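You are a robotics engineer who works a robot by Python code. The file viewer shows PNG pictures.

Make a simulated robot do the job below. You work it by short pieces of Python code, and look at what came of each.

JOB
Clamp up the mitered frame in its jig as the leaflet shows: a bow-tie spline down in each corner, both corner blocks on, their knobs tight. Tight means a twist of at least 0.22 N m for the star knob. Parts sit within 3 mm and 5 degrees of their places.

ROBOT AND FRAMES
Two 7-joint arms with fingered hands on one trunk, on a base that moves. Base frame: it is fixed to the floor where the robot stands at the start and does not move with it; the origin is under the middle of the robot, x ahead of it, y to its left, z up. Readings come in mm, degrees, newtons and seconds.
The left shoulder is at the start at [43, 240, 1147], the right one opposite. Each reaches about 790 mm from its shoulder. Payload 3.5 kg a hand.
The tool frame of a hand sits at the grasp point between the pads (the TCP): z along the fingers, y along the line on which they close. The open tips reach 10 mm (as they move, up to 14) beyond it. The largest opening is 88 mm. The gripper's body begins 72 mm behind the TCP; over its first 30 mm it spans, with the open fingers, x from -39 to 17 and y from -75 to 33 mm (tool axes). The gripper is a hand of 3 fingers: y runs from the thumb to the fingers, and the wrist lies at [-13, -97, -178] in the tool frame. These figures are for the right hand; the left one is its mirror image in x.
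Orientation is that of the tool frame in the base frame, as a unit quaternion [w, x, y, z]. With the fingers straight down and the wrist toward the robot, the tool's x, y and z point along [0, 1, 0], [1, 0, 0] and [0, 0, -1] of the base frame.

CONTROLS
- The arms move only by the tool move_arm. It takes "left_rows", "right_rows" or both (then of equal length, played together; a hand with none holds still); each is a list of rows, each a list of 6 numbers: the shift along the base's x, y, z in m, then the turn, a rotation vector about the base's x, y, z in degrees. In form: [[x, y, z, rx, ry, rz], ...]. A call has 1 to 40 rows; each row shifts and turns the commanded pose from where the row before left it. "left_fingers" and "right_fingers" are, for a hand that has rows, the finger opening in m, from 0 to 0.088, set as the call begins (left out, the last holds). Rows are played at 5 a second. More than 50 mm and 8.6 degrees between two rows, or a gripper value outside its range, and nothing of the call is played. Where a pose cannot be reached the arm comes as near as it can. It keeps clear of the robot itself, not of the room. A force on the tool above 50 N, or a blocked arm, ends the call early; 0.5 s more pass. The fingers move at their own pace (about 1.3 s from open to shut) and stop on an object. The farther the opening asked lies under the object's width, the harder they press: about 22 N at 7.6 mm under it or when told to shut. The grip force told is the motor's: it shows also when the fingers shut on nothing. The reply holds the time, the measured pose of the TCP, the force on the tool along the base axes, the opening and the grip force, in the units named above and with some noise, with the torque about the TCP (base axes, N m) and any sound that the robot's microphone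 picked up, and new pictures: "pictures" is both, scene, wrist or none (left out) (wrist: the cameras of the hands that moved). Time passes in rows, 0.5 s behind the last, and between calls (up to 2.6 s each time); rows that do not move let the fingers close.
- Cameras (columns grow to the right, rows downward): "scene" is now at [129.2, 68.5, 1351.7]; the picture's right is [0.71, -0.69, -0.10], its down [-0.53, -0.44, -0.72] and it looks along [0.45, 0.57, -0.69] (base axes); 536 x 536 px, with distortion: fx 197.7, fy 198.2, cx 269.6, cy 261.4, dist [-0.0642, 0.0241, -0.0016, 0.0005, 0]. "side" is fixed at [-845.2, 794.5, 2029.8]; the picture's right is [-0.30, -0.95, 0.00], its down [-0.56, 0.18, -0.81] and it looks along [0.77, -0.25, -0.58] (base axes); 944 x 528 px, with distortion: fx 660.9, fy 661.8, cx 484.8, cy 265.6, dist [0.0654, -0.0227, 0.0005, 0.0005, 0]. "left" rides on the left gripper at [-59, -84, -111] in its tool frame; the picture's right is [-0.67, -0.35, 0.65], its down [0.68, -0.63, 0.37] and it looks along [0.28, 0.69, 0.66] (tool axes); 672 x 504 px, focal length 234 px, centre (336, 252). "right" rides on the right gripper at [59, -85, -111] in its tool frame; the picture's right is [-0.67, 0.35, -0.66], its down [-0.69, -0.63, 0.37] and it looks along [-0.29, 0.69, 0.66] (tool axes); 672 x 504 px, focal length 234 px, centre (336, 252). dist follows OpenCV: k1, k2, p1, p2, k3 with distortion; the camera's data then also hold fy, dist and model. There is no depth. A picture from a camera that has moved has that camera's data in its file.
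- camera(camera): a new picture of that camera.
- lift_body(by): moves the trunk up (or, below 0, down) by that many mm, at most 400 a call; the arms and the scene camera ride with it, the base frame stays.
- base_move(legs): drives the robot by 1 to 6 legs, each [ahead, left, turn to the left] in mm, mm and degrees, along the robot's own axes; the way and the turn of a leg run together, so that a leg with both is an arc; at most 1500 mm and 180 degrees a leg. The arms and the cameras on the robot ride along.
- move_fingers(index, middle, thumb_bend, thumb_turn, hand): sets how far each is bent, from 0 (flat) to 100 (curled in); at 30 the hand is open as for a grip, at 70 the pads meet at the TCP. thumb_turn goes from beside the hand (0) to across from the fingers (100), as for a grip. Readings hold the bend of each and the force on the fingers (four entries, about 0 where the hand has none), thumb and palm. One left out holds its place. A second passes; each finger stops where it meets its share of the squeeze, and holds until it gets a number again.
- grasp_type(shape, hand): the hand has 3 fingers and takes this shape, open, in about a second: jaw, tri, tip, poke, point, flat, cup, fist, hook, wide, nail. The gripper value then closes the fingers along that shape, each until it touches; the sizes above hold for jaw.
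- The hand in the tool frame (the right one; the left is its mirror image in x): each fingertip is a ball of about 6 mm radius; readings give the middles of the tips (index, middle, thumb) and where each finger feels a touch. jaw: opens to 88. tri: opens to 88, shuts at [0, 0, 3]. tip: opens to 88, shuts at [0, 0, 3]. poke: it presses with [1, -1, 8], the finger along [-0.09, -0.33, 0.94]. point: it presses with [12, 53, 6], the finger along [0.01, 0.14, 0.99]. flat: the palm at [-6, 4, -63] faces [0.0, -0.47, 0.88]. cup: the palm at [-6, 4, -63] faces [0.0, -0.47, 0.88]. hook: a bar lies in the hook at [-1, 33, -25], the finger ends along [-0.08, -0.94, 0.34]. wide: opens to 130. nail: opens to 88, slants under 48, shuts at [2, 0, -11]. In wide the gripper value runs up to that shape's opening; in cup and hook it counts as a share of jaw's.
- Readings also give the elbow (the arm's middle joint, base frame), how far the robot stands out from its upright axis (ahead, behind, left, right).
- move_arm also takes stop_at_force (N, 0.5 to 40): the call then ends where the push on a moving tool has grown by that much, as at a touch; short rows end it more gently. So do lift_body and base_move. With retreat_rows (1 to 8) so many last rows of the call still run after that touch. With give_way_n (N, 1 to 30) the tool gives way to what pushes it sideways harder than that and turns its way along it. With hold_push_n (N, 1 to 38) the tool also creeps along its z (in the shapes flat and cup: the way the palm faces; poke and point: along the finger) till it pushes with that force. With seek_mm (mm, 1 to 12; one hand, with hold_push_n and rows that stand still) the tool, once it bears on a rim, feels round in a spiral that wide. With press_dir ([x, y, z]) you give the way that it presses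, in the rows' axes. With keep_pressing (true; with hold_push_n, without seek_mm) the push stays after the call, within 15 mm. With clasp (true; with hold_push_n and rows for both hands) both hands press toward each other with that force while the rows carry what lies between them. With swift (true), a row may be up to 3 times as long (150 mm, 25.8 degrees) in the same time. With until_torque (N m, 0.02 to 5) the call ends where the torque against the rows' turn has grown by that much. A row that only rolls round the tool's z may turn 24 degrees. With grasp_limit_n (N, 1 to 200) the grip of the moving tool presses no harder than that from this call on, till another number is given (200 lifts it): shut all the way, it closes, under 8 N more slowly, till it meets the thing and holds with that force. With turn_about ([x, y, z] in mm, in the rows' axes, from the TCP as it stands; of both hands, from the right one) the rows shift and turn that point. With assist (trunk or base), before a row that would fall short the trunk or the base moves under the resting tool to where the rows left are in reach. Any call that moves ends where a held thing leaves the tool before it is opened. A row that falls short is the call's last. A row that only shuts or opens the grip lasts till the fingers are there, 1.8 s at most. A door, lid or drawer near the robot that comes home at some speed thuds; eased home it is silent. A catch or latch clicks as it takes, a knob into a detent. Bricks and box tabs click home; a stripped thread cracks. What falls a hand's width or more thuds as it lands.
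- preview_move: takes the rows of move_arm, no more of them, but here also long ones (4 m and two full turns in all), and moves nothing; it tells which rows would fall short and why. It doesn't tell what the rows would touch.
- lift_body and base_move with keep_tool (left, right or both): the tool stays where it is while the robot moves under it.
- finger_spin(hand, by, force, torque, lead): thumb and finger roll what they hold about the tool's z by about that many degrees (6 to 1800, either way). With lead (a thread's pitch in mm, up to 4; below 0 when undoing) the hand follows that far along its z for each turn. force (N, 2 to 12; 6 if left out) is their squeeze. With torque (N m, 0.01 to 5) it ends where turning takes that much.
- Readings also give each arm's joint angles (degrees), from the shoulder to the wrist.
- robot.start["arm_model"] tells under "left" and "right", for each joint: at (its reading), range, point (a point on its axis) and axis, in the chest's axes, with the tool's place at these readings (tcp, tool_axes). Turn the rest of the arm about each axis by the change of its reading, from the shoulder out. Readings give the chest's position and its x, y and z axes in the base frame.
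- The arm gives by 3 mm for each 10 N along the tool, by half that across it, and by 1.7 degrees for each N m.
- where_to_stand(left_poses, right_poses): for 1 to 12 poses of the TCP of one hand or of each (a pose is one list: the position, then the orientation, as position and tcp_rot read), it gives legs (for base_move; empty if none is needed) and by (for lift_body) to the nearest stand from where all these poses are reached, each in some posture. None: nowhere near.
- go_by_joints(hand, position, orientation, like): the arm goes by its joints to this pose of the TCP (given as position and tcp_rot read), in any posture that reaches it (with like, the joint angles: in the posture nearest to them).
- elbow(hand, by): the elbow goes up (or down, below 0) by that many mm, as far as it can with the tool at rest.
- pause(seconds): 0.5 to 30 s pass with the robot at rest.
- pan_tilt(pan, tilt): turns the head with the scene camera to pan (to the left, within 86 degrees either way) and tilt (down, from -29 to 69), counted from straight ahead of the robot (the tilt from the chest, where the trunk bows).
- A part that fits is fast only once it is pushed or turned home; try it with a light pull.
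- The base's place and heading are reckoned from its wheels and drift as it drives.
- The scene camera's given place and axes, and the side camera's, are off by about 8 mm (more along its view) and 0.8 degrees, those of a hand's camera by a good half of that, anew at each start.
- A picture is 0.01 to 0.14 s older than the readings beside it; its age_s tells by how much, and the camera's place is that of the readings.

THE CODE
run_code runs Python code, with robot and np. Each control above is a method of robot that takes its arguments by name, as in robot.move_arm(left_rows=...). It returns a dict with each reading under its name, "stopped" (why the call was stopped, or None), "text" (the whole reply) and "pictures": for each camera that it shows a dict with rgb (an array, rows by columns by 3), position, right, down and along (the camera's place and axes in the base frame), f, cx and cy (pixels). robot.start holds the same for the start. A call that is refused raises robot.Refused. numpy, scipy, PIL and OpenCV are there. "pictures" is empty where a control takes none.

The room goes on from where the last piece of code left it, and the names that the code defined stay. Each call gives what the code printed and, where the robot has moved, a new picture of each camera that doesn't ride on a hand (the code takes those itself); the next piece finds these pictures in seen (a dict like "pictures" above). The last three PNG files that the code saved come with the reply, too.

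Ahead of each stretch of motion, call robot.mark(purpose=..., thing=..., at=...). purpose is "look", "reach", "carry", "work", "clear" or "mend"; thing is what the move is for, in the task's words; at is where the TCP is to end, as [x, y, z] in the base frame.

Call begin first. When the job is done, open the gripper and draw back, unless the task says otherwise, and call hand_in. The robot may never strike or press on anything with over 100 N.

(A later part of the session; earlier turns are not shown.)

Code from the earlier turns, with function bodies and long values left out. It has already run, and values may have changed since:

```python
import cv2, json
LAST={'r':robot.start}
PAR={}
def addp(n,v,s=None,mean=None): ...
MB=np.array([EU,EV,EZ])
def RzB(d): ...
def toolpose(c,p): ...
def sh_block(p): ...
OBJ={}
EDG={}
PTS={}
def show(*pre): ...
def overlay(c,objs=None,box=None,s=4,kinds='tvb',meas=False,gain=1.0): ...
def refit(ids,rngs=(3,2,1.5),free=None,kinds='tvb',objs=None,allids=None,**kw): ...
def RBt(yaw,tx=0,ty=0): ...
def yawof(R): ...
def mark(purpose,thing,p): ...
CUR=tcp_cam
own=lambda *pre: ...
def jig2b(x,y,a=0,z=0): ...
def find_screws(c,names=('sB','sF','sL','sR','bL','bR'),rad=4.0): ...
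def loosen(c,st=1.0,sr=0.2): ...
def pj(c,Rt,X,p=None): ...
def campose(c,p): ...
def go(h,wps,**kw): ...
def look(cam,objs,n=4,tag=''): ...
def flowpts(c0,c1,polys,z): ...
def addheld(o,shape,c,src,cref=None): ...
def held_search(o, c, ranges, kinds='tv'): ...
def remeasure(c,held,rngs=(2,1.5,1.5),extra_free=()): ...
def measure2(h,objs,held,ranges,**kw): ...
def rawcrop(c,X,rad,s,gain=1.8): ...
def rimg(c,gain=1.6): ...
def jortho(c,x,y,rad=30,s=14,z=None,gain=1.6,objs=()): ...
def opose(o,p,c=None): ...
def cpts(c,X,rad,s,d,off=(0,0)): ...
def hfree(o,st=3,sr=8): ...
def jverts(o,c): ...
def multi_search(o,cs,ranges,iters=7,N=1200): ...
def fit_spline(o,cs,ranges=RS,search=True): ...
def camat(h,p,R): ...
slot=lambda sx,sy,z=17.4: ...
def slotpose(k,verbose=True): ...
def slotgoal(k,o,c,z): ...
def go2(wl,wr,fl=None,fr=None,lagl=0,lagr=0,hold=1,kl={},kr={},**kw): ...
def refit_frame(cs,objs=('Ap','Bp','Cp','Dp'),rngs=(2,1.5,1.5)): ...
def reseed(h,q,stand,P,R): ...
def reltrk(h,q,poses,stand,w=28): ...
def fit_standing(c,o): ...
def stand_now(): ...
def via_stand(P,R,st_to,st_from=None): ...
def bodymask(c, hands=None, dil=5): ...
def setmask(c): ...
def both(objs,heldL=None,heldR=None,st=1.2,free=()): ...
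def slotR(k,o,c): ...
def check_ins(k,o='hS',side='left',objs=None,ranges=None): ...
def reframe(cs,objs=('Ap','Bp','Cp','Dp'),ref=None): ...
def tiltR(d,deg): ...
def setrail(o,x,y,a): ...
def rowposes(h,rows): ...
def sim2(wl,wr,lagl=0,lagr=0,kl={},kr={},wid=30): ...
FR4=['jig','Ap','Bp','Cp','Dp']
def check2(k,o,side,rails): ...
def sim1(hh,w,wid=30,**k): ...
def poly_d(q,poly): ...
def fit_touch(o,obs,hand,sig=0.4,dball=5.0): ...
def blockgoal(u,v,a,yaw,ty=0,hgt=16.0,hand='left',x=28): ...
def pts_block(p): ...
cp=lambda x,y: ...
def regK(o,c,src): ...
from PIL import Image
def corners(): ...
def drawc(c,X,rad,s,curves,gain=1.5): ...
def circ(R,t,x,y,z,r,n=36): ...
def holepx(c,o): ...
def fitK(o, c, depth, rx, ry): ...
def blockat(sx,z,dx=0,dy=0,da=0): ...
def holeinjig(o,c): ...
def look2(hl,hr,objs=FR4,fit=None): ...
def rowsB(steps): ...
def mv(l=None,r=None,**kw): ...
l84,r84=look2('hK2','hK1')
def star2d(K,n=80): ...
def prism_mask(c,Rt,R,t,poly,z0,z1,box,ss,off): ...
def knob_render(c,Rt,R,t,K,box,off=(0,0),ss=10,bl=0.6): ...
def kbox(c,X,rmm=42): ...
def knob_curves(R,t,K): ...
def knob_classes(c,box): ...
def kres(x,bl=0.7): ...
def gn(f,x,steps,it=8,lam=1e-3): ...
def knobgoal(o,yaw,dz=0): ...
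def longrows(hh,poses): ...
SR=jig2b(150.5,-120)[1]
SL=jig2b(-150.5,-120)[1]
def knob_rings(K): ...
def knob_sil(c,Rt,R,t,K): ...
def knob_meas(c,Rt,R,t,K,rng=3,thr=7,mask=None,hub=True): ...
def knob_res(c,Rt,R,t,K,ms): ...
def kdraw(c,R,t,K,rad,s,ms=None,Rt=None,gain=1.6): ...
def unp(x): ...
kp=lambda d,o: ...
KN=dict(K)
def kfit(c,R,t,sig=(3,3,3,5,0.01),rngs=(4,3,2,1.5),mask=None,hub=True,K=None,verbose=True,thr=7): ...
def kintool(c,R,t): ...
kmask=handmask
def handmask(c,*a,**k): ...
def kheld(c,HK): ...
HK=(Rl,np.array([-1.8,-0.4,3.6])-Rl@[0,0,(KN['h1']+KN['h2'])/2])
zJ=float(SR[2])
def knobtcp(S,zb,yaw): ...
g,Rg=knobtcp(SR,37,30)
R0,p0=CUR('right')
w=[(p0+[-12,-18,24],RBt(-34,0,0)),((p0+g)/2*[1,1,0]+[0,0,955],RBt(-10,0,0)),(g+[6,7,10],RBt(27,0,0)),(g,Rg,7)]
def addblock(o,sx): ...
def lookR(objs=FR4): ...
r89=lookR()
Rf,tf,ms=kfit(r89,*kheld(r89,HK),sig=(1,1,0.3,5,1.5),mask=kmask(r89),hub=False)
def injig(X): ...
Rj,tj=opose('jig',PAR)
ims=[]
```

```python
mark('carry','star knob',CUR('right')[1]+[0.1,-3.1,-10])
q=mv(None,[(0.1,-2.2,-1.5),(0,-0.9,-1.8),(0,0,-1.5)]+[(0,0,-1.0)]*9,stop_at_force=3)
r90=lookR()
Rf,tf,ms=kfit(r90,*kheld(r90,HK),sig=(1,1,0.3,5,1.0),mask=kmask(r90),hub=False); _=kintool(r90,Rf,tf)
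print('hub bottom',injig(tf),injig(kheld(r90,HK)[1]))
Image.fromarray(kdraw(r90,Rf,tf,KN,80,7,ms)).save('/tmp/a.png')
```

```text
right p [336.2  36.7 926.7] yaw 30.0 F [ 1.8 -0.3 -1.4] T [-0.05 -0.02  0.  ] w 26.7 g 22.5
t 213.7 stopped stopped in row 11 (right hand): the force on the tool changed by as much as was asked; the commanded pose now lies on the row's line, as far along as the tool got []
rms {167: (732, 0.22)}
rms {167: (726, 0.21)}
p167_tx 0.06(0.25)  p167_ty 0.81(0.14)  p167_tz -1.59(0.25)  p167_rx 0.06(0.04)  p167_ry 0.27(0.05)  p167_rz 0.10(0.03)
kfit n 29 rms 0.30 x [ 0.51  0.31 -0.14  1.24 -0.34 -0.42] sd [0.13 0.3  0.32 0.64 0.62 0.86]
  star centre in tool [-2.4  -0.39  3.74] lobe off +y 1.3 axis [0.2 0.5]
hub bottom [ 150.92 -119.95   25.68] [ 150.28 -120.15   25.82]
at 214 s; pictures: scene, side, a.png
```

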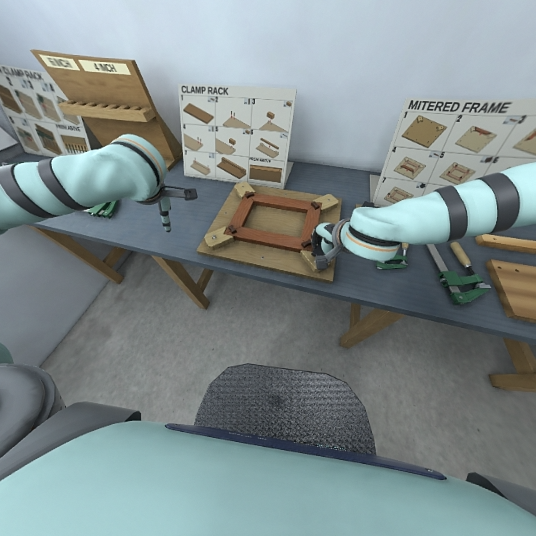

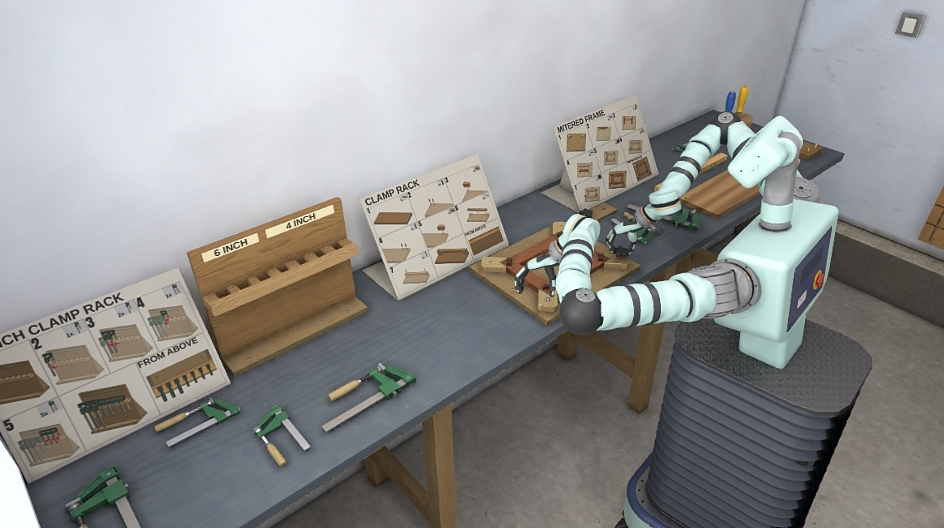

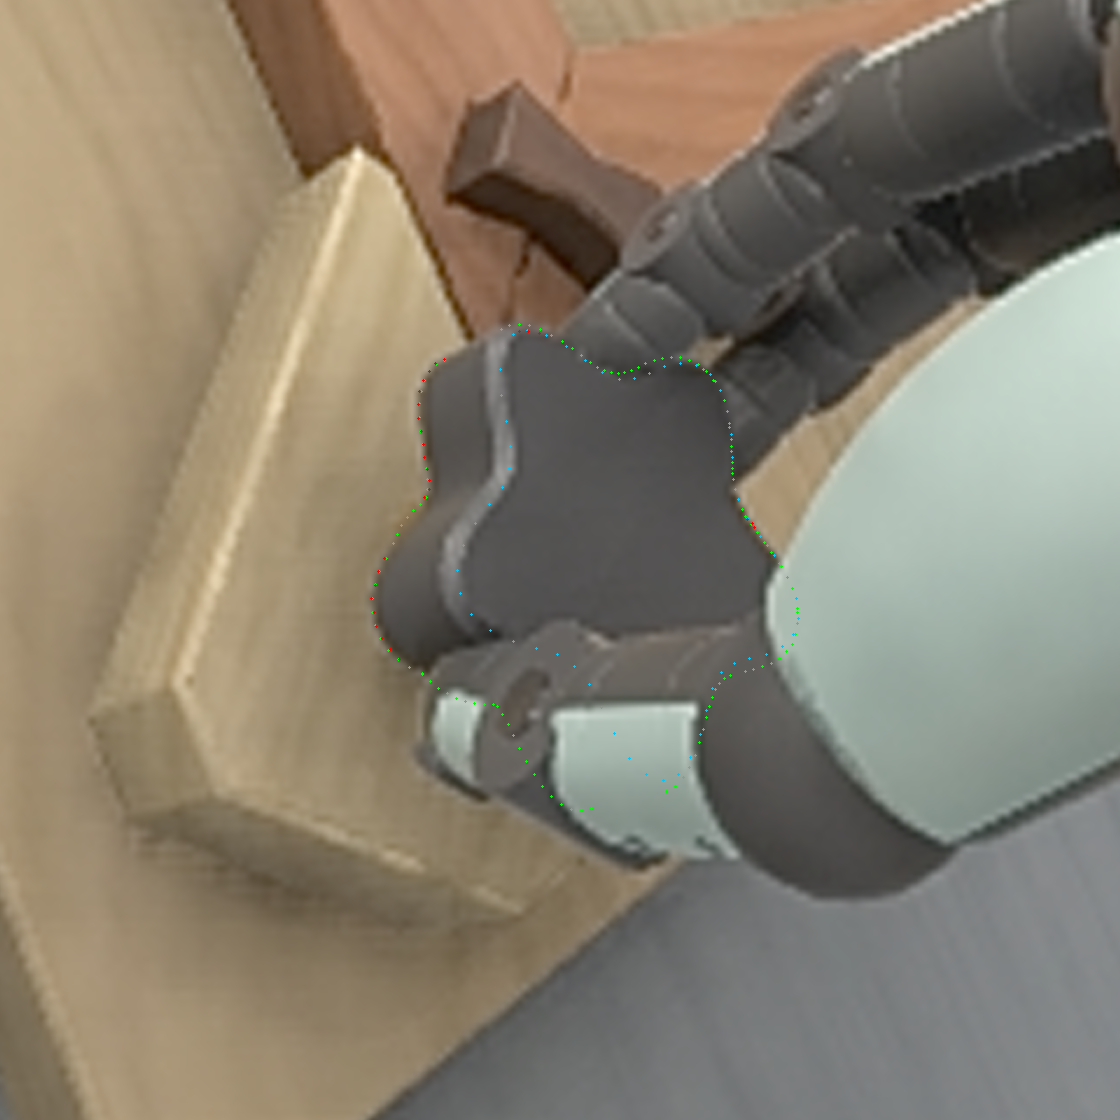

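```python
def turnrows(total,mx=16,ease=(0.45,0.8)):
    e=list(ease); n=max(1,int(np.ceil(abs(total)/mx-2*sum(e)))); prof=np.array(e+[1]*n+e[::-1]); return list(prof/prof.sum()*total)
def twist(angles,ax=(-2.1,-0.4),dxy=(0,0),dz=0,**kw):
    R0_,p0_=CUR('right'); ab=MB.T@(R0_@np.array([ax[0],ax[1],0.])); n=len(angles); tot=sum(abs(a) for a in angles) or 1
    rows=[(dxy[0]*abs(a)/tot,dxy[1]*abs(a)/tot,dz*abs(a)/tot,0,0,a) for a in angles]
    q=mv(None,rows,turn_about=[float(v) for v in ab],**kw)
    for k in q:
        if k.startswith('right') and any(s in k for s in('allow','torque','mean','touch')): print('  ',k,q[k])
    print('  ',[l for l in q['text'].split('\n') if not l.startswith(('left_','right_','time','trunk','robot x','stands','chest','head'))])
    return q
mark('work','star knob',CUR('right')[1]+[0,0,-1])
A=turnrows(-288,16); print(np.round(A,1),len(A))
q=twist(A,hold_push_n=3,until_torque=0.15)
```

```text
[ -7.  -12.5 -15.6 -15.6 -15.6 -15.6 -15.6 -15.6 -15.6 -15.6 -15.6 -15.6 -15.6 -15.6 -15.6 -15.6 -15.6 -15.6 -12.5  -7. ] 20
right p [337.8  33.8 924.7] yaw 102.1 F [3.2 1.3 3.1] T [ 0.01 -0.    0.05] w 27.0 g 22.5
t 218.2 stopped None []
   right_torque [0.0, -0.01, 0.05]
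   right_touch [[4.3, 16.2, 3.1], [-7.1, 18.1, 3.2], [-1.8, -18.8, 1.9]]
   right joints allow a turn about the tool's z of [50.0, -320.0]
   ["right joints allow a turn about the tool's z of: [50.0, -320.0]"]
at 218 s; pictures: scene, side
```

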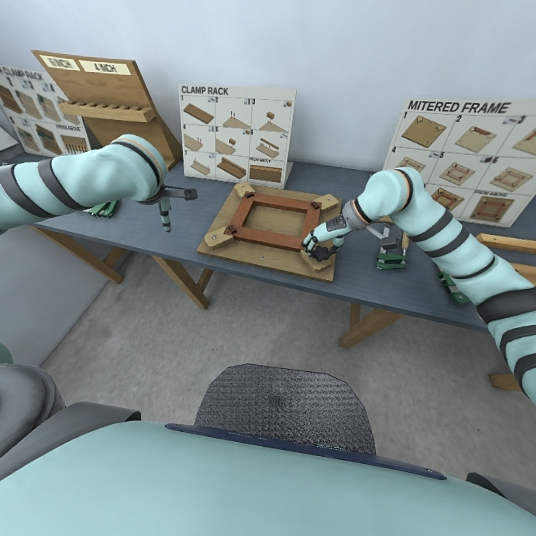

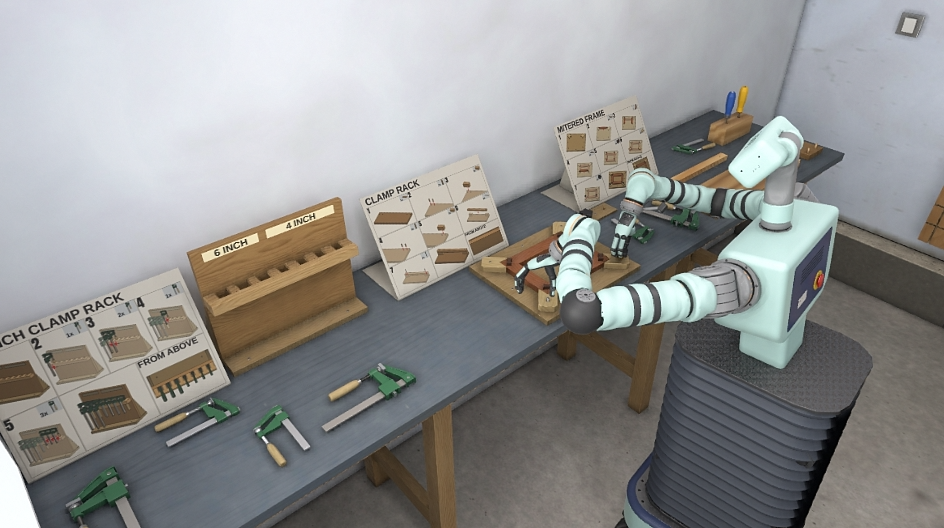

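```python
def kcheck(sig=(1.5,1.5,0.5,5,1.0),save=True):
    c=lookR(); Rf,tf,ms=kfit(c,*kheld(c,HK),sig=sig,mask=kmask(c),hub=False); _=kintool(c,Rf,tf)
    print('hub bottom',injig(tf),'by hand',injig(kheld(c,HK)[1]),'lobe angle %.1f'%(np.degrees(np.arctan2(Rf[1,0],Rf[0,0]))%72))
    if save: Image.fromarray(kdraw(c,Rf,tf,KN,80,7,ms)).save('/tmp/a.png')
    return c
r91=kcheck()
Image.fromarray(overlay(r91,FR4,box=(0,0,672,504),s=2,gain=1.3)).save('/tmp/b.png')
print(LAST['r']['right_joint angles'])
```

```text
rms {168: (61, 0.1)}
rms {168: (64, 0.1)}
p168_tx -1.37(0.25)  p168_ty 1.01(0.84)  p168_tz 0.09(0.93)  p168_rx 0.05(0.18)  p168_ry -0.03(0.13)  p168_rz -0.04(0.12)
kfit n 30 rms 0.14 x [0.68 1.64 0.19 5.38 0.05 0.29] sd [0.42 0.13 0.47 0.63 0.76 0.66]
  star centre in tool [-3.26 -1.41  3.4 ] lobe off +y -2.9 axis [ 0.1 -0.3]
hub bottom [ 150.25 -119.99   25.54] by hand [ 149.67 -121.64   25.35] lobe angle 50.9
[56.8, 40.2, -35.6, 105.1, -124.5, 98.0, 117.7]
at 218 s; pictures: a.png, b.png
```

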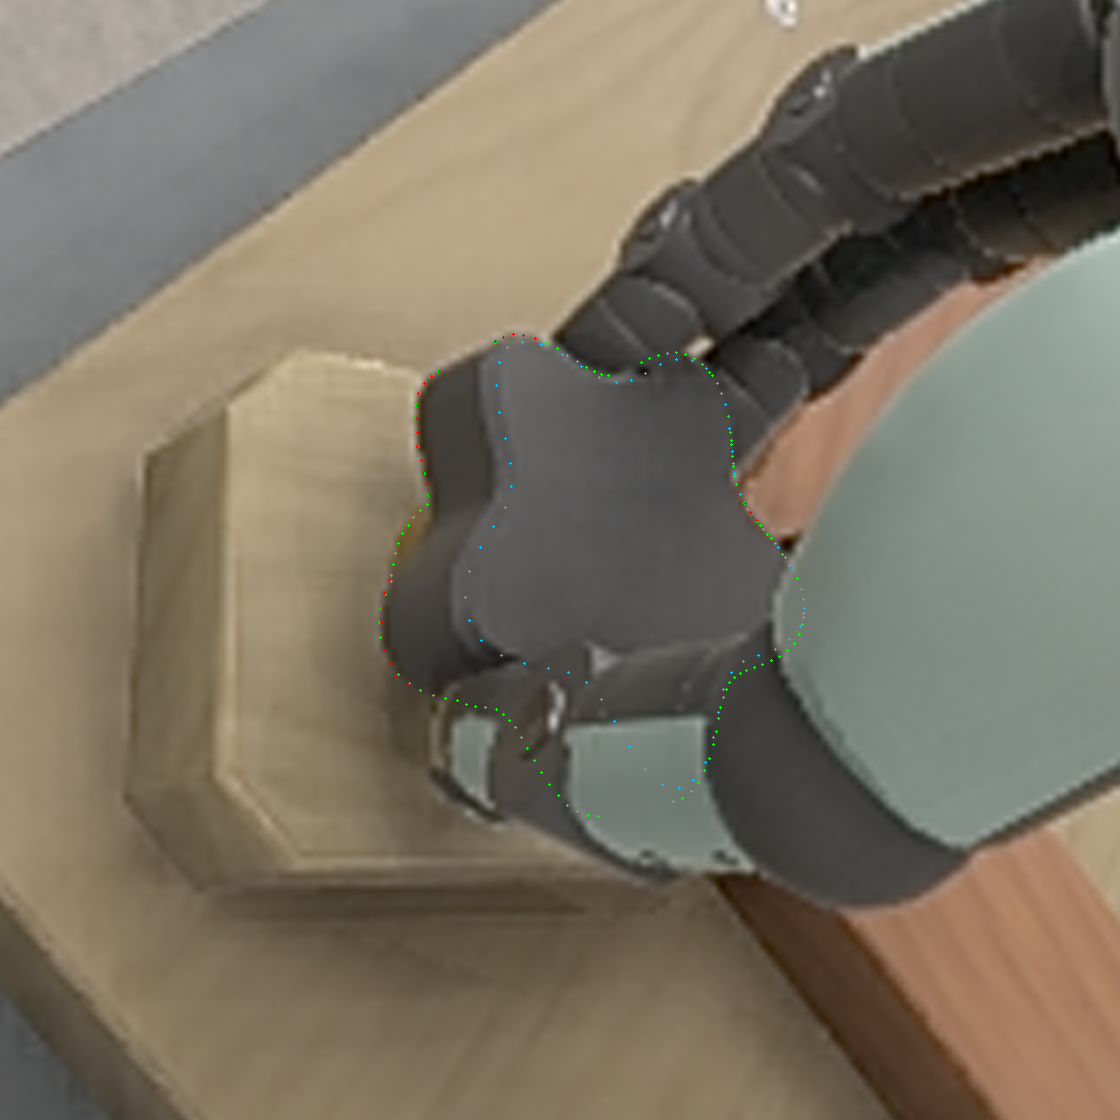

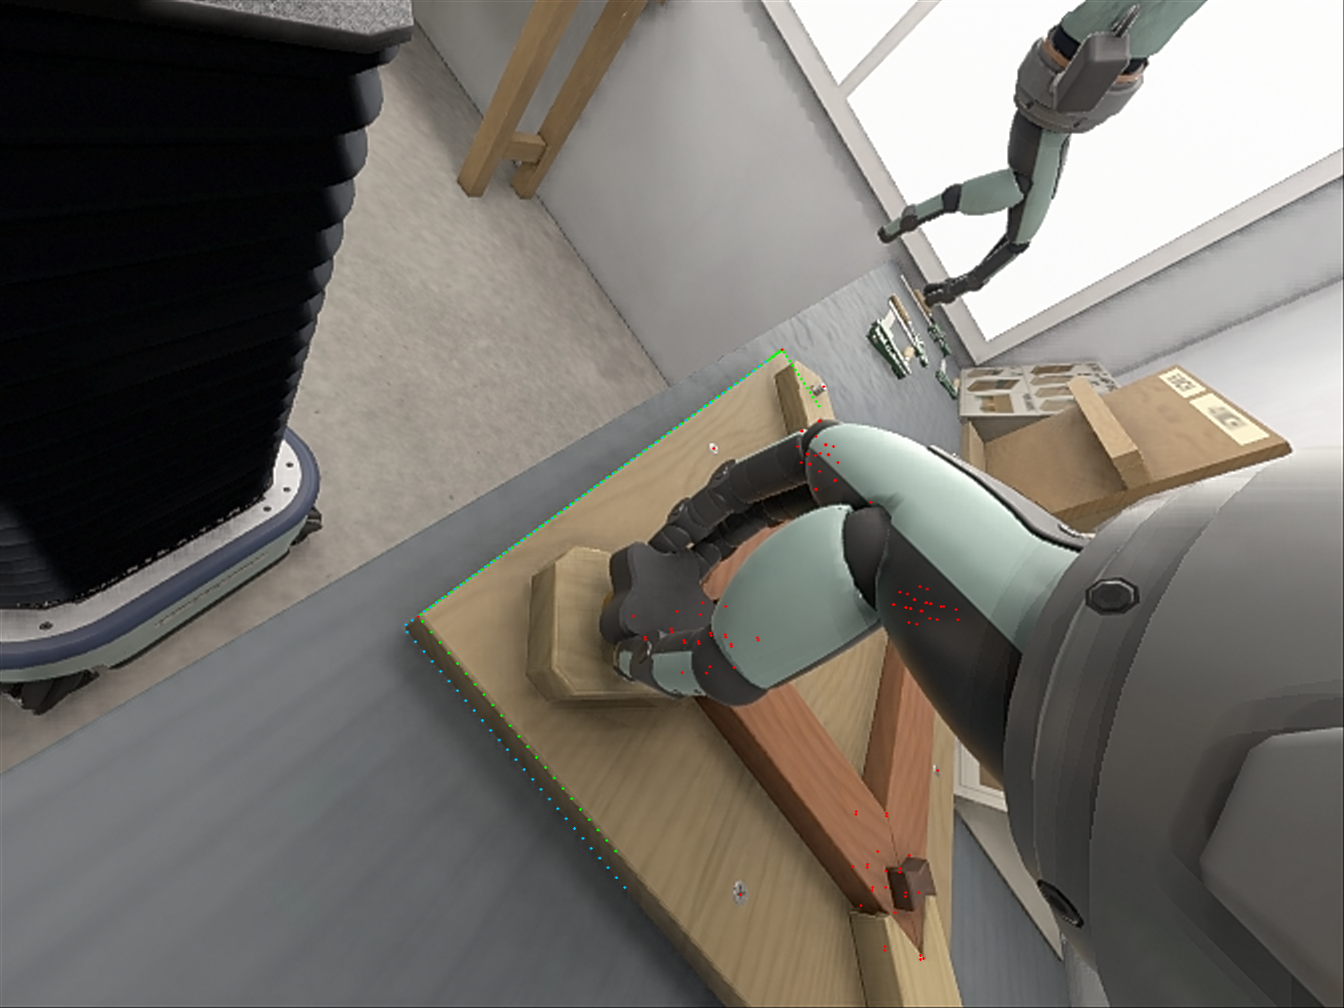

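```python
for o,sx in (('BL',-1),('BR',1)):
    OBJ[o]=dict(shape=sh_block,z='zj',pts=pts_block); R,t=blockat(sx,0)
    addp(o+'_u',t[0],0.7);addp(o+'_v',t[1],0.7);addp(o+'_a',np.degrees(np.arctan2(R[1,0],R[0,0])),1.5)
ALL=FR4+['BL','BR']
def regR(c,objs=ALL,fit=None,free=()):
    c['objs']=objs; m=kmask(c).astype(np.uint8); Rt,tt=toolpose(c,PAR); w=pj(c,campose(c,PAR),tt); cv2.circle(m,(int(w[0]),int(w[1])),40,1,-1)
    cv2.fillPoly(m,[np.array([[395,205],[430,205],[500,232],[672,215],[672,504],[505,504],[495,380],[460,315],[385,355],[350,350]],np.int32)],1)
    m[370:,:470]=0; c['mask']=cv2.dilate(m,np.ones((5,5),np.uint8))>0
    loosen(c,1.5,0.2); c['fit']=fit or objs; i=c['id']; EDG[i]={}; PTS[i]={}
    refit([i],(4,3,2),free=own('p%d_'%i,*free),extra=False); PTS[i]={'jig':find_screws(c)}; refit([i],(2,1.5),free=own('p%d_'%i,*free),extra=False); show('p%d_'%i,*free); return c
def lookR(objs=ALL,**k): return regR(look('right',objs),objs,**k)
def kmeasure(c,sig=(1.5,1.5,0.5,5,1.0)):
    Rf,tf,ms=kfit(c,*kheld(c,HK),sig=sig,mask=kmask(c),hub=False); _=kintool(c,Rf,tf)
    print('hub bottom',injig(tf),'by hand',injig(kheld(c,HK)[1]),'lobe angle %.1f'%(np.degrees(np.arctan2(Rf[1,0],Rf[0,0]))%72))
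    # with the axis on the stud: height and angle alone
    S=SR if np.linalg.norm(tf[:2]-SR[:2])<50 else SL; a=np.degrees(np.arctan2(Rf[1,0],Rf[0,0]))
    Rs_,ts_,ms2=kfit(c,RzB(a),np.array([S[0],S[1],tf[2]]),sig=(0.25,0.25,3,5,0.2),mask=kmask(c),hub=False,verbose=False); print('  on the stud: ',injig(ts_),'angle %.1f'%(np.degrees(np.arctan2(Rs_[1,0],Rs_[0,0]))%72))
    return Rs_,ts_,ms2
regR(r90,free=('BR_',)); kmeasure(r90)
regR(r91); Rf,tf,ms=kmeasure(r91)
Image.fromarray(overlay(r91,ALL,box=(100,100,550,504),s=3,gain=1.3)).save('/tmp/b.png')
```

```text
rms {167: (922, 0.23)}
rms {167: (922, 0.23)}
p167_tx -0.12(0.25)  p167_ty 0.82(0.14)  p167_tz -1.40(0.23)  p167_rx 0.03(0.03)  p167_ry 0.25(0.04)  p167_rz 0.06(0.03)
BR_u 318.38(0.17)  BR_v 57.72(0.14)  BR_a -45.18(0.28)
kfit n 29 rms 0.29 x [ 0.5   0.53 -0.4   1.32 -0.19 -0.34] sd [0.13 0.53 0.59 0.65 0.67 0.85]
  star centre in tool [-2.5  -0.19  4.  ] lobe off +y 1.2 axis [0.2 0.3]
hub bottom [ 150.82 -119.74   25.56] by hand [ 150.21 -120.21   25.96] lobe angle 46.9
  on the stud:  [ 150.8  -119.87   25.63] angle 46.9
rms {168: (409, 0.37)}
rms {168: (409, 0.37)}
p168_tx -1.24(0.19)  p168_ty 0.32(0.25)  p168_tz -1.14(0.46)  p168_rx 0.30(0.07)  p168_ry 0.05(0.07)  p168_rz -0.20(0.05)
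kfit n 31 rms 0.14 x [0.67 1.67 0.19 5.35 0.05 0.24] sd [0.42 0.13 0.46 0.62 0.76 0.64]
  star centre in tool [-3.3  -1.4   3.41] lobe off +y -2.8 axis [ 0.1 -0.2]
hub bottom [ 150.29 -119.81   24.61] by hand [ 149.72 -121.49   24.42] lobe angle 50.7
  on the stud:  [ 150.58 -119.92   24.83] angle 50.9
at 218 s; pictures: b.png
```

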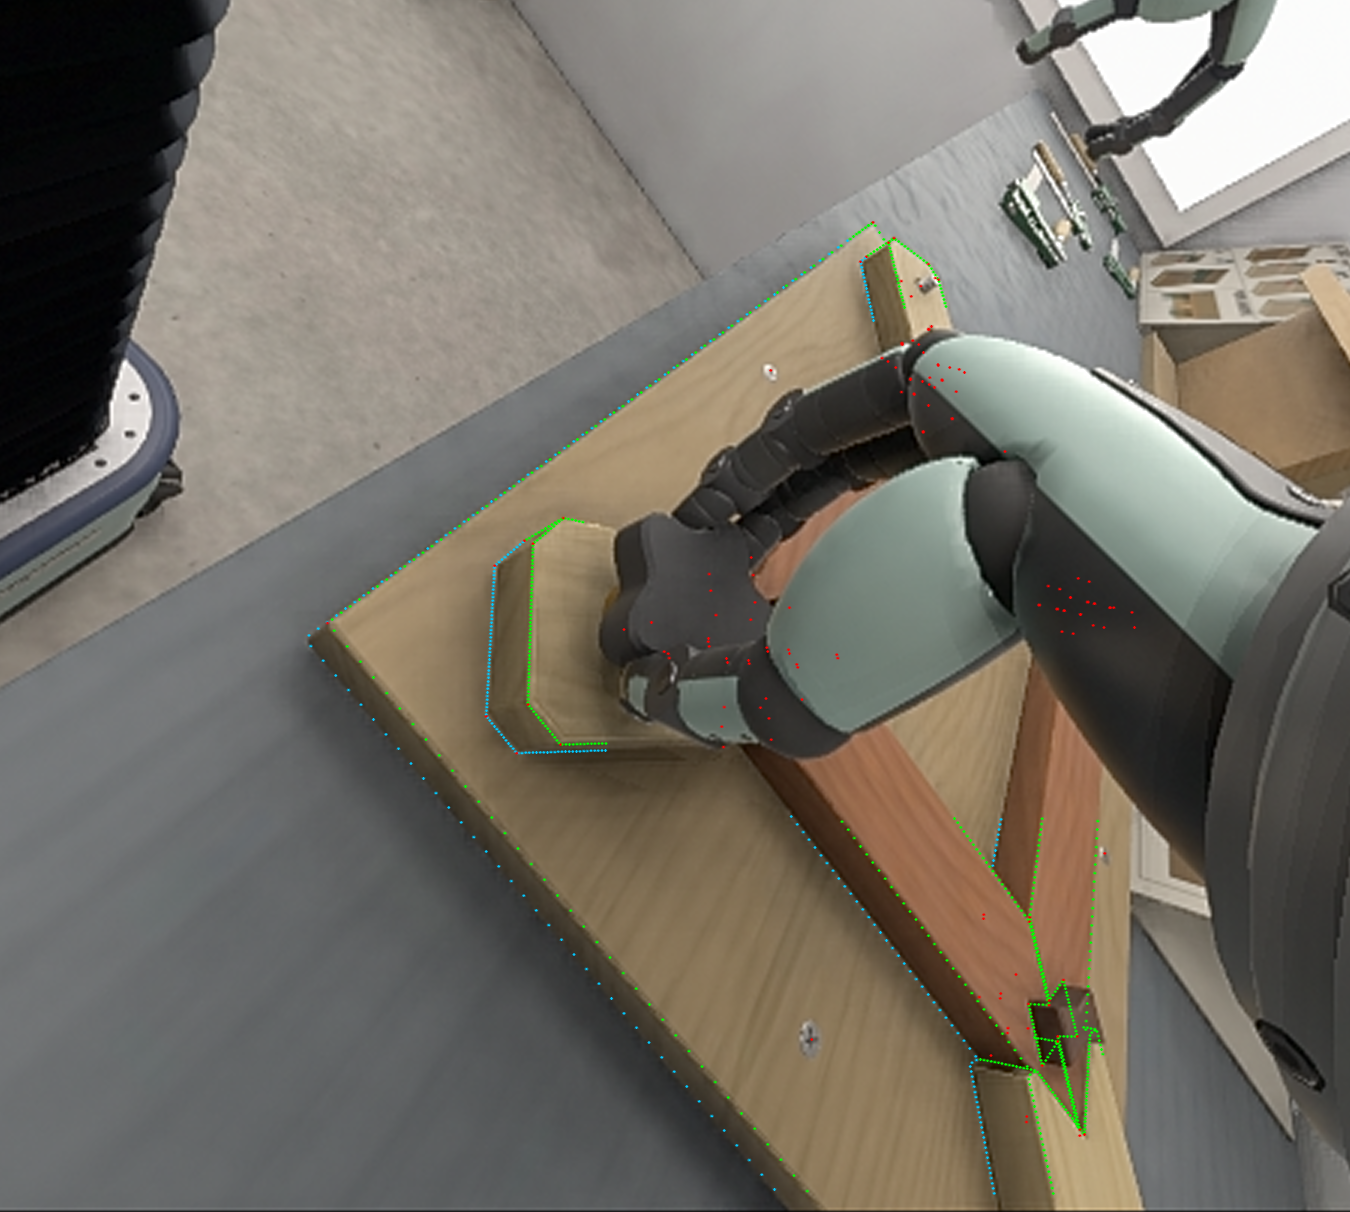

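```python
A=[0,0]+turnrows(284,23.5,ease=(0.5,))
print(np.round(A,1),len(A))
mark('work','star knob',CUR('right')[1]+[-1.5,3,0.8])
q=twist(A,ax=(-2.1,-0.4),dz=0.8,right_fingers=0.057)
r92=lookR(); Rf,tf,ms=kmeasure(r92,sig=(2,2,1,5,0.3)); print(LAST['r']['right_joint angles'])
Image.fromarray(kdraw(r92,Rf,tf,KN,80,7,ms)).save('/tmp/a.png')
```

```text
[ 0.   0.  10.9 21.8 21.8 21.8 21.8 21.8 21.8 21.8 21.8 21.8 21.8 21.8 21.8 10.9] 16
right p [333.8  35.9 925.1] yaw 26.4 F [ 0.9 -0.2 -0.3] T [ 0.04  0.02 -0.01] w 57.3 g 0.1
t 223.8 stopped None []
   right_torque [0.03, -0.03, -0.01]
   right joints allow a turn about the tool's z of [330.0, -40.0]
   ["right joints allow a turn about the tool's z of: [330.0, -40.0]"]
rms {169: (926, 0.24)}
rms {169: (923, 0.24)}
p169_tx 1.25(0.21)  p169_ty 0.72(0.12)  p169_tz -0.86(0.21)  p169_rx 0.01(0.03)  p169_ry 0.36(0.04)  p169_rz -0.17(0.03)
kfit n 54 rms 0.31 x [ 1.19  2.05 -0.55  7.    0.08 -0.05] sd [0.09 0.33 0.35 0.41 0.29 0.29]
  star centre in tool [-3.81  0.91  4.17] lobe off +y -4.5 axis [-0. -0.]
hub bottom [ 150.68 -119.16   24.24] by hand [ 149.47 -121.24   24.79] lobe angle 48.7
  on the stud:  [ 150.76 -119.87   24.79] angle 48.6
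[114.1, 51.8, -109.6, 127.1, -149.8, 65.0, -97.0]
at 224 s; pictures: scene, side, a.png
```

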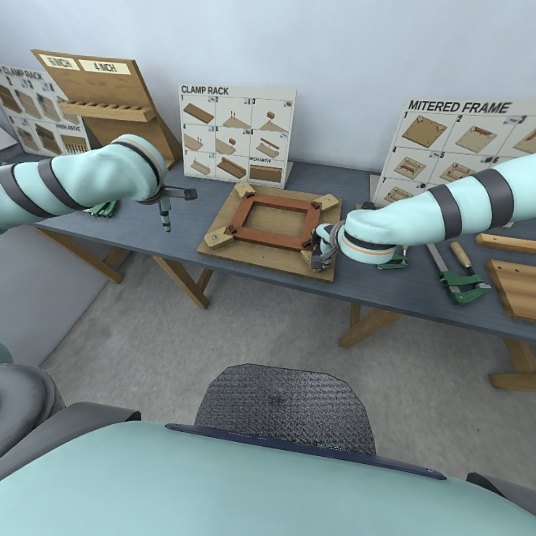

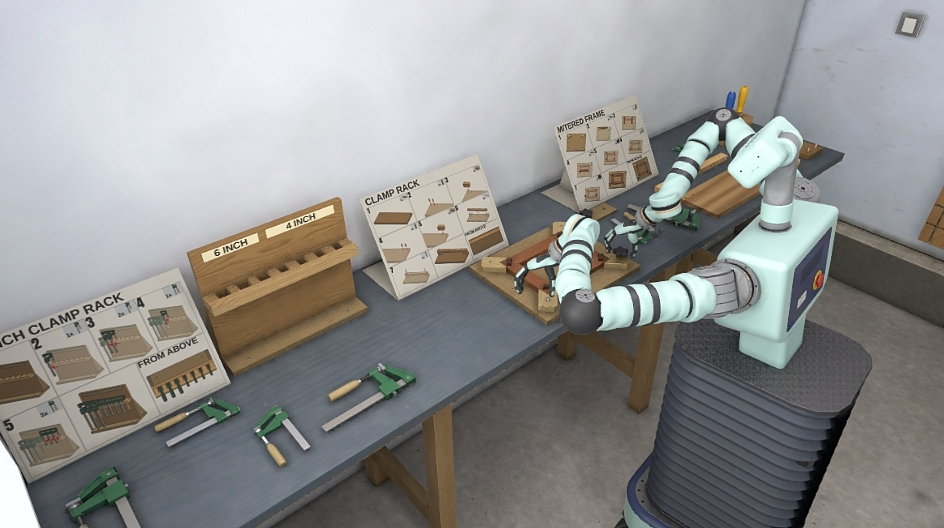

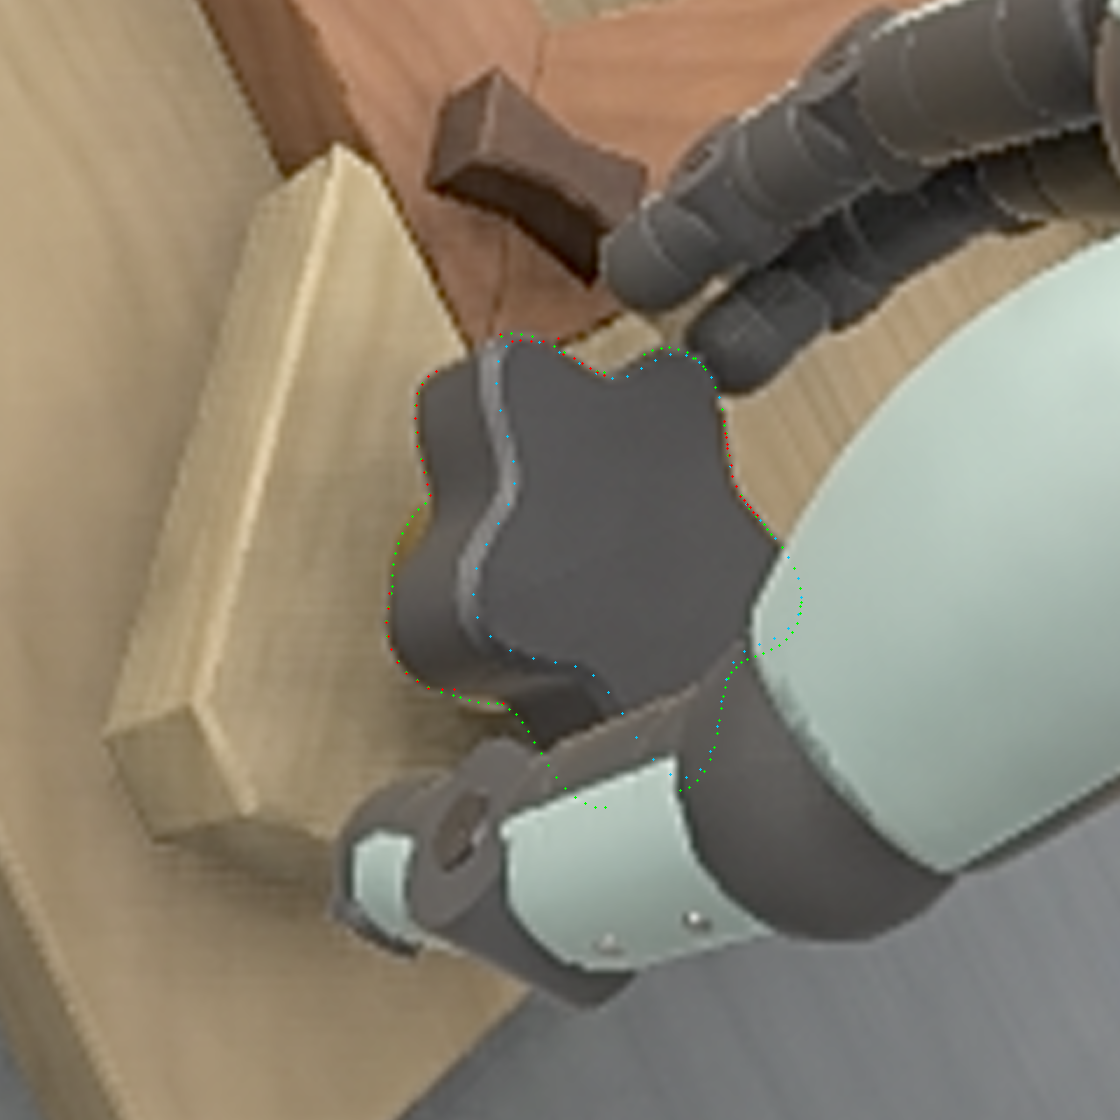

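```python
def regrip_turn(c,Rk,tk,total=-288,mx=21,dz=None,tq=0.15,tail=None,**kw):
    # close on the knob with a small centring step, then turn about its axis
    Rt,tt=toolpose(c,PAR); R0_,p0_=CUR('right'); ctr=Rk@[0,0,(KN['h1']+KN['h2'])/2]+tk
    a=np.degrees(np.arctan2(Rk[1,0],Rk[0,0])); da=(a-(yawof(Rt)+90)+36)%72-36+1.5
    e=ctr-(tt+Rt@np.array([-2.0,-0.3,3.3])); print('centring',e.round(2),round(da,1))
    A=tail or turnrows(total,mx,ease=(0.5,)); tot=sum(A); dz=1.25*tot/360 if dz is None else dz
    rows=[(e[0],e[1],e[2],0,0,0),(0,0,0,0,0,da),(0,0,0,0,0,0)]+[(0,0,dz*x/tot,0,0,x) for x in A]
    q=mv(None,rows,turn_about=[float(v) for v in MB.T@(R0_@np.array([-2.0,-0.3,0.]))],right_fingers=0.0,until_torque=tq,**kw); print('  touch',q.get('right_touch'),'q',q['right_joint angles']); return q
mark('work','star knob',CUR('right')[1]+[2,-3,-1])
q=regrip_turn(r92,Rf,tf)
r93=lookR(); Rf,tf,ms=kmeasure(r93,sig=(2,2,0.5,5,0.3))
Image.fromarray(kdraw(r93,Rf,tf,KN,80,7,ms)).save('/tmp/a.png')
```

```text
centring [ 1.06  1.39 -0.3 ] 5.8
right p [337.3  34.6 922.3] yaw 103.8 F [ 3.1 -3.   0.4] T [-0.02  0.03  0.01] w 27.7 g 21.5
t 227.8 stopped None []
  touch [[2.2, 18.1, 2.8], [-8.0, 18.0, 3.5], [-0.7, -18.9, 1.4]] q [56.6, 39.9, -35.5, 104.0, -123.6, 98.4, 115.1]
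rms {170: (449, 0.39)}
rms {170: (452, 0.37)}
p170_tx 0.15(0.19)  p170_ty 0.61(0.23)  p170_tz 0.28(0.36)  p170_rx 0.28(0.06)  p170_ry -0.09(0.07)  p170_rz 0.33(0.04)
kfit n 25 rms 0.19 x [-0.06  1.35  0.39  7.24  0.05  0.11] sd [0.49 0.13 0.57 0.53 0.3  0.31]
  star centre in tool [-3.14 -0.67  3.21] lobe off +y -4.7 axis [ 0.  -0.1]
hub bottom [ 150.23 -120.07   23.65] by hand [ 150.34 -121.43   23.26] lobe angle 54.9
  on the stud:  [ 150.56 -120.07   23.84] angle 54.8
at 228 s; pictures: scene, side, a.png
```

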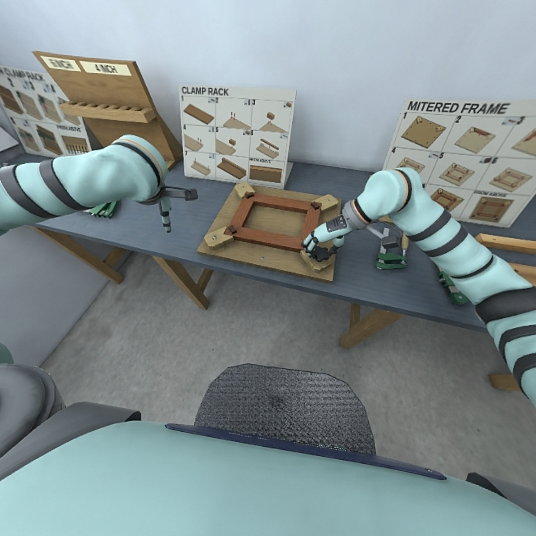

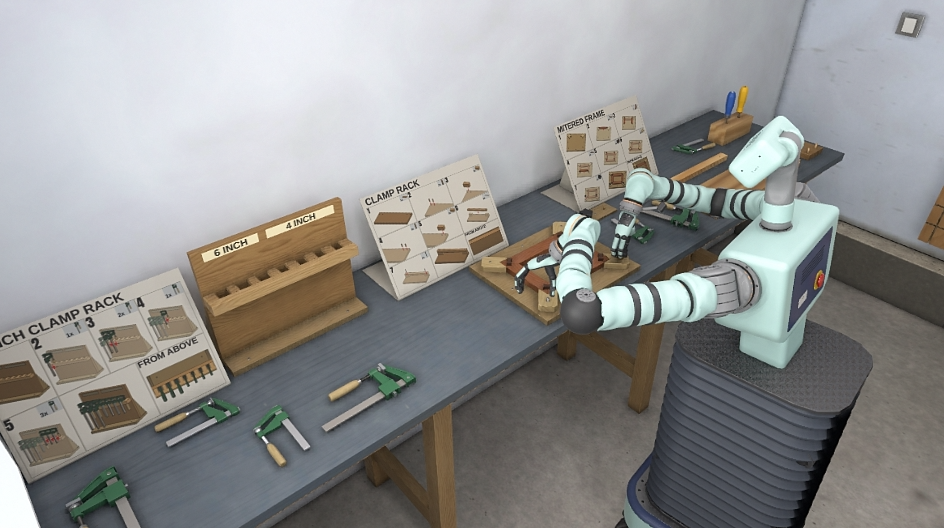

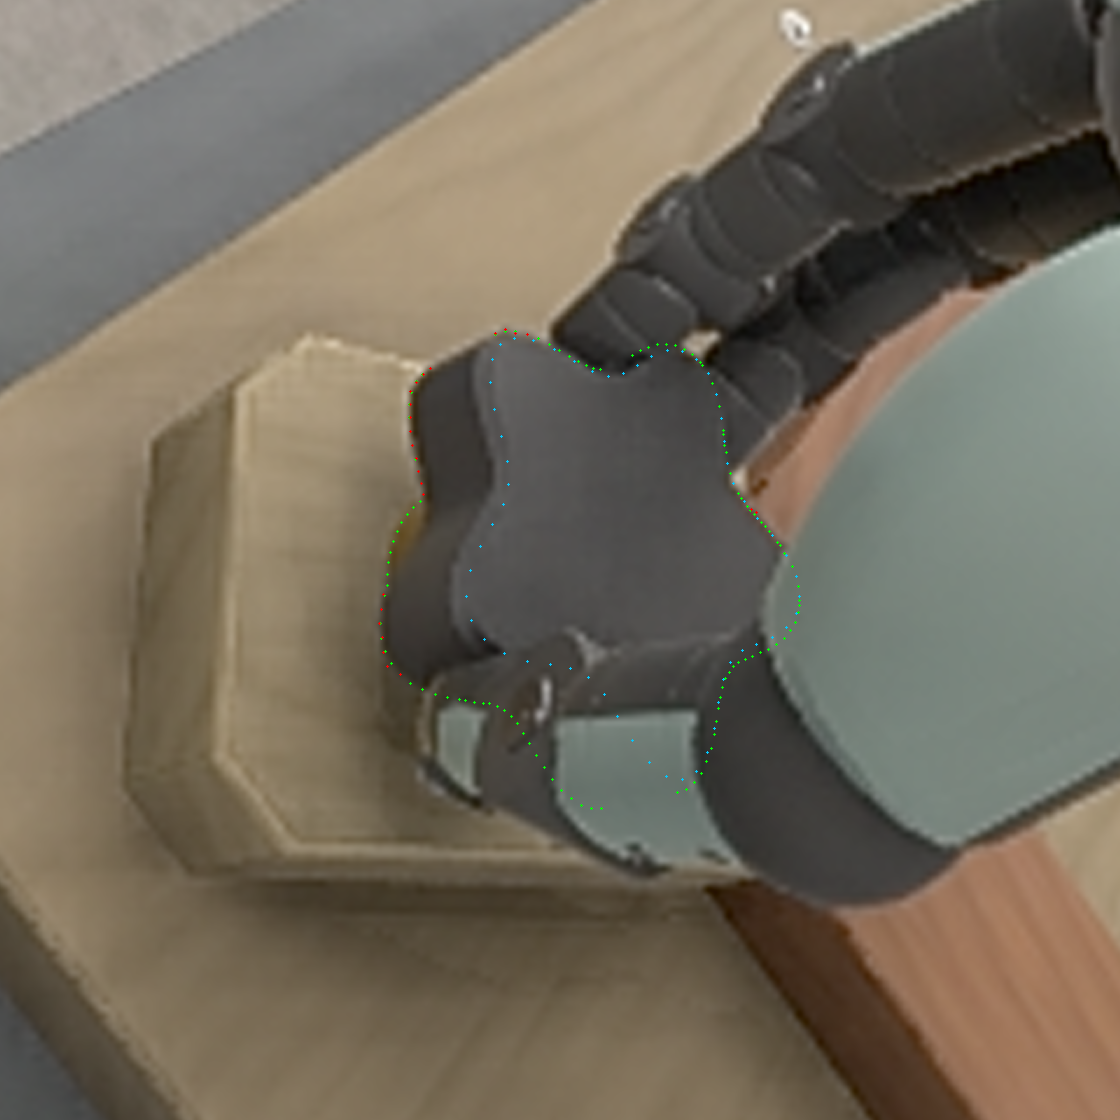

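```python
def unwind(ka,near=32,span=None):
    # open and wind back to the yaw at which a lobe lies between the fingers
    y0=yawof(CUR('right')[0]); tgt=near+((ka-2-90-near)+36)%72-36; tot=(tgt-y0)%360 if span is None else span
    A=[0,0]+turnrows(tot,23.5,ease=(0.5,)); R0_,p0_=CUR('right')
    q=mv(None,[(0,0,0,0,0,a) for a in A],turn_about=[float(v) for v in MB.T@(R0_@np.array([-2.0,-0.3,0.]))],right_fingers=0.057); return q
def regrip_turn(c,Rk,tk,endyaw=-258,mx=21,tq=0.15,tail=None,**kw):
    Rt,tt=toolpose(c,PAR); R0_,p0_=CUR('right'); ctr=Rk@[0,0,(KN['h1']+KN['h2'])/2]+tk
    a=np.degrees(np.arctan2(Rk[1,0],Rk[0,0])); da=(a-(yawof(Rt)+90)+36)%72-36
    e=ctr-(tt+Rt@np.array([-2.0,-0.3,3.3])); print('centring',e.round(2),round(da,1))
    if abs(da)<5: da=0
    if np.linalg.norm(e)<0.8: e=e*0
    A=tail or turnrows(endyaw-yawof(R0_)-da,mx,ease=(0.5,)); tot=sum(A); dz=1.25*tot/360
    rows=[(e[0],e[1],e[2],0,0,da),(0,0,0,0,0,0)]+[(0,0,dz*x/tot,0,0,x) for x in A]
    q=mv(None,rows,turn_about=[float(v) for v in MB.T@(R0_@np.array([-2.0,-0.3,0.]))],right_fingers=0.0,until_torque=tq,**kw); print('  touch',q.get('right_touch'),'q',q['right_joint angles']); return q
import io,contextlib
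def quiet(f,*a,**k):
    with contextlib.redirect_stdout(io.StringIO()): return f(*a,**k)
def knobnow(sig=(2,2,1,8,0.3)):
    c=quiet(lookR); R,t,ms=quiet(kmeasure,c,sig); a=np.degrees(np.arctan2(R[1,0],R[0,0]))%72
    print('  knob',injig(t),'angle %.1f'%a,'n',len(ms),end=''); kintool(c,R,t); return c,R,t,a,ms
ka=54.8
for k in range(2):
    mark('work','star knob',SR+[0,0,45])
    unwind(ka); c,Rf,tf,ka,ms=knobnow()
    q=regrip_turn(c,Rf,tf); c,Rf,tf,ka,ms=knobnow()
    if q['stopped']: break
Image.fromarray(kdraw(c,Rf,tf,KN,80,7,ms)).save('/tmp/a.png')
```

```text
right p [334.   37.1 922.3] yaw 34.9 F [0.3 0.3 0.4] T [-0.01 -0.05 -0.01] w 56.7 g 0.0
t 233.3 stopped None []
  knob [ 151.13 -119.9    23.49] angle 52.9 n 52  star centre in tool [-3.32 -0.87  2.24] lobe off +y 0.2 axis [-0.4  0.5]
centring [1.4  0.28 1.07] -0.2
right p [336.6  37.3 923.1] yaw 101.7 F [-4.9  7.3  1.3] T [-0.02  0.04  0.05] w 28.4 g 21.7
t 237.3 stopped None []
  touch [[6.0, 21.0, 3.1], [-8.1, 16.1, 2.8], [0.1, -20.0, 2.0]] q [54.0, 37.7, -33.5, 103.6, -127.8, 100.2, 115.0]
  knob [ 150.49 -120.     22.75] angle 64.8 n 28  star centre in tool [ 0.03 -0.7   4.03] lobe off +y -17.1 axis [0.1 0.4]
right p [335.9  37.2 922.7] yaw 45.4 F [0.2 0.2 0.3] T [0.   0.01 0.  ] w 58.4 g 0.1
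t 242.4 stopped None []
  knob [ 150.71 -119.73   22.42] angle 64.8 n 58  star centre in tool [-1.19  0.13  3.29] lobe off +y -1.4 axis [-0.3  0.7]
centring [-0.88 -0.28  0.01] 1.4
right p [338.3  36.5 921.5] yaw 101.6 F [-0.4 -0.2 -0.2] T [-0.01  0.02  0.05] w 26.6 g 15.1
t 247.5 stopped None []
  touch [[3.7, 16.5, 2.6], [-6.7, 18.2, 4.1], [-1.5, -18.1, 2.0]] q [52.8, 36.7, -32.2, 104.0, -129.8, 101.4, 114.3]
  knob [ 150.58 -119.78   21.79] angle 50.4 n 25  star centre in tool [-1.98 -0.89  2.81] lobe off +y -2.9 axis [-0.3  0.4]
at 247 s; pictures: scene, side, a.png
```

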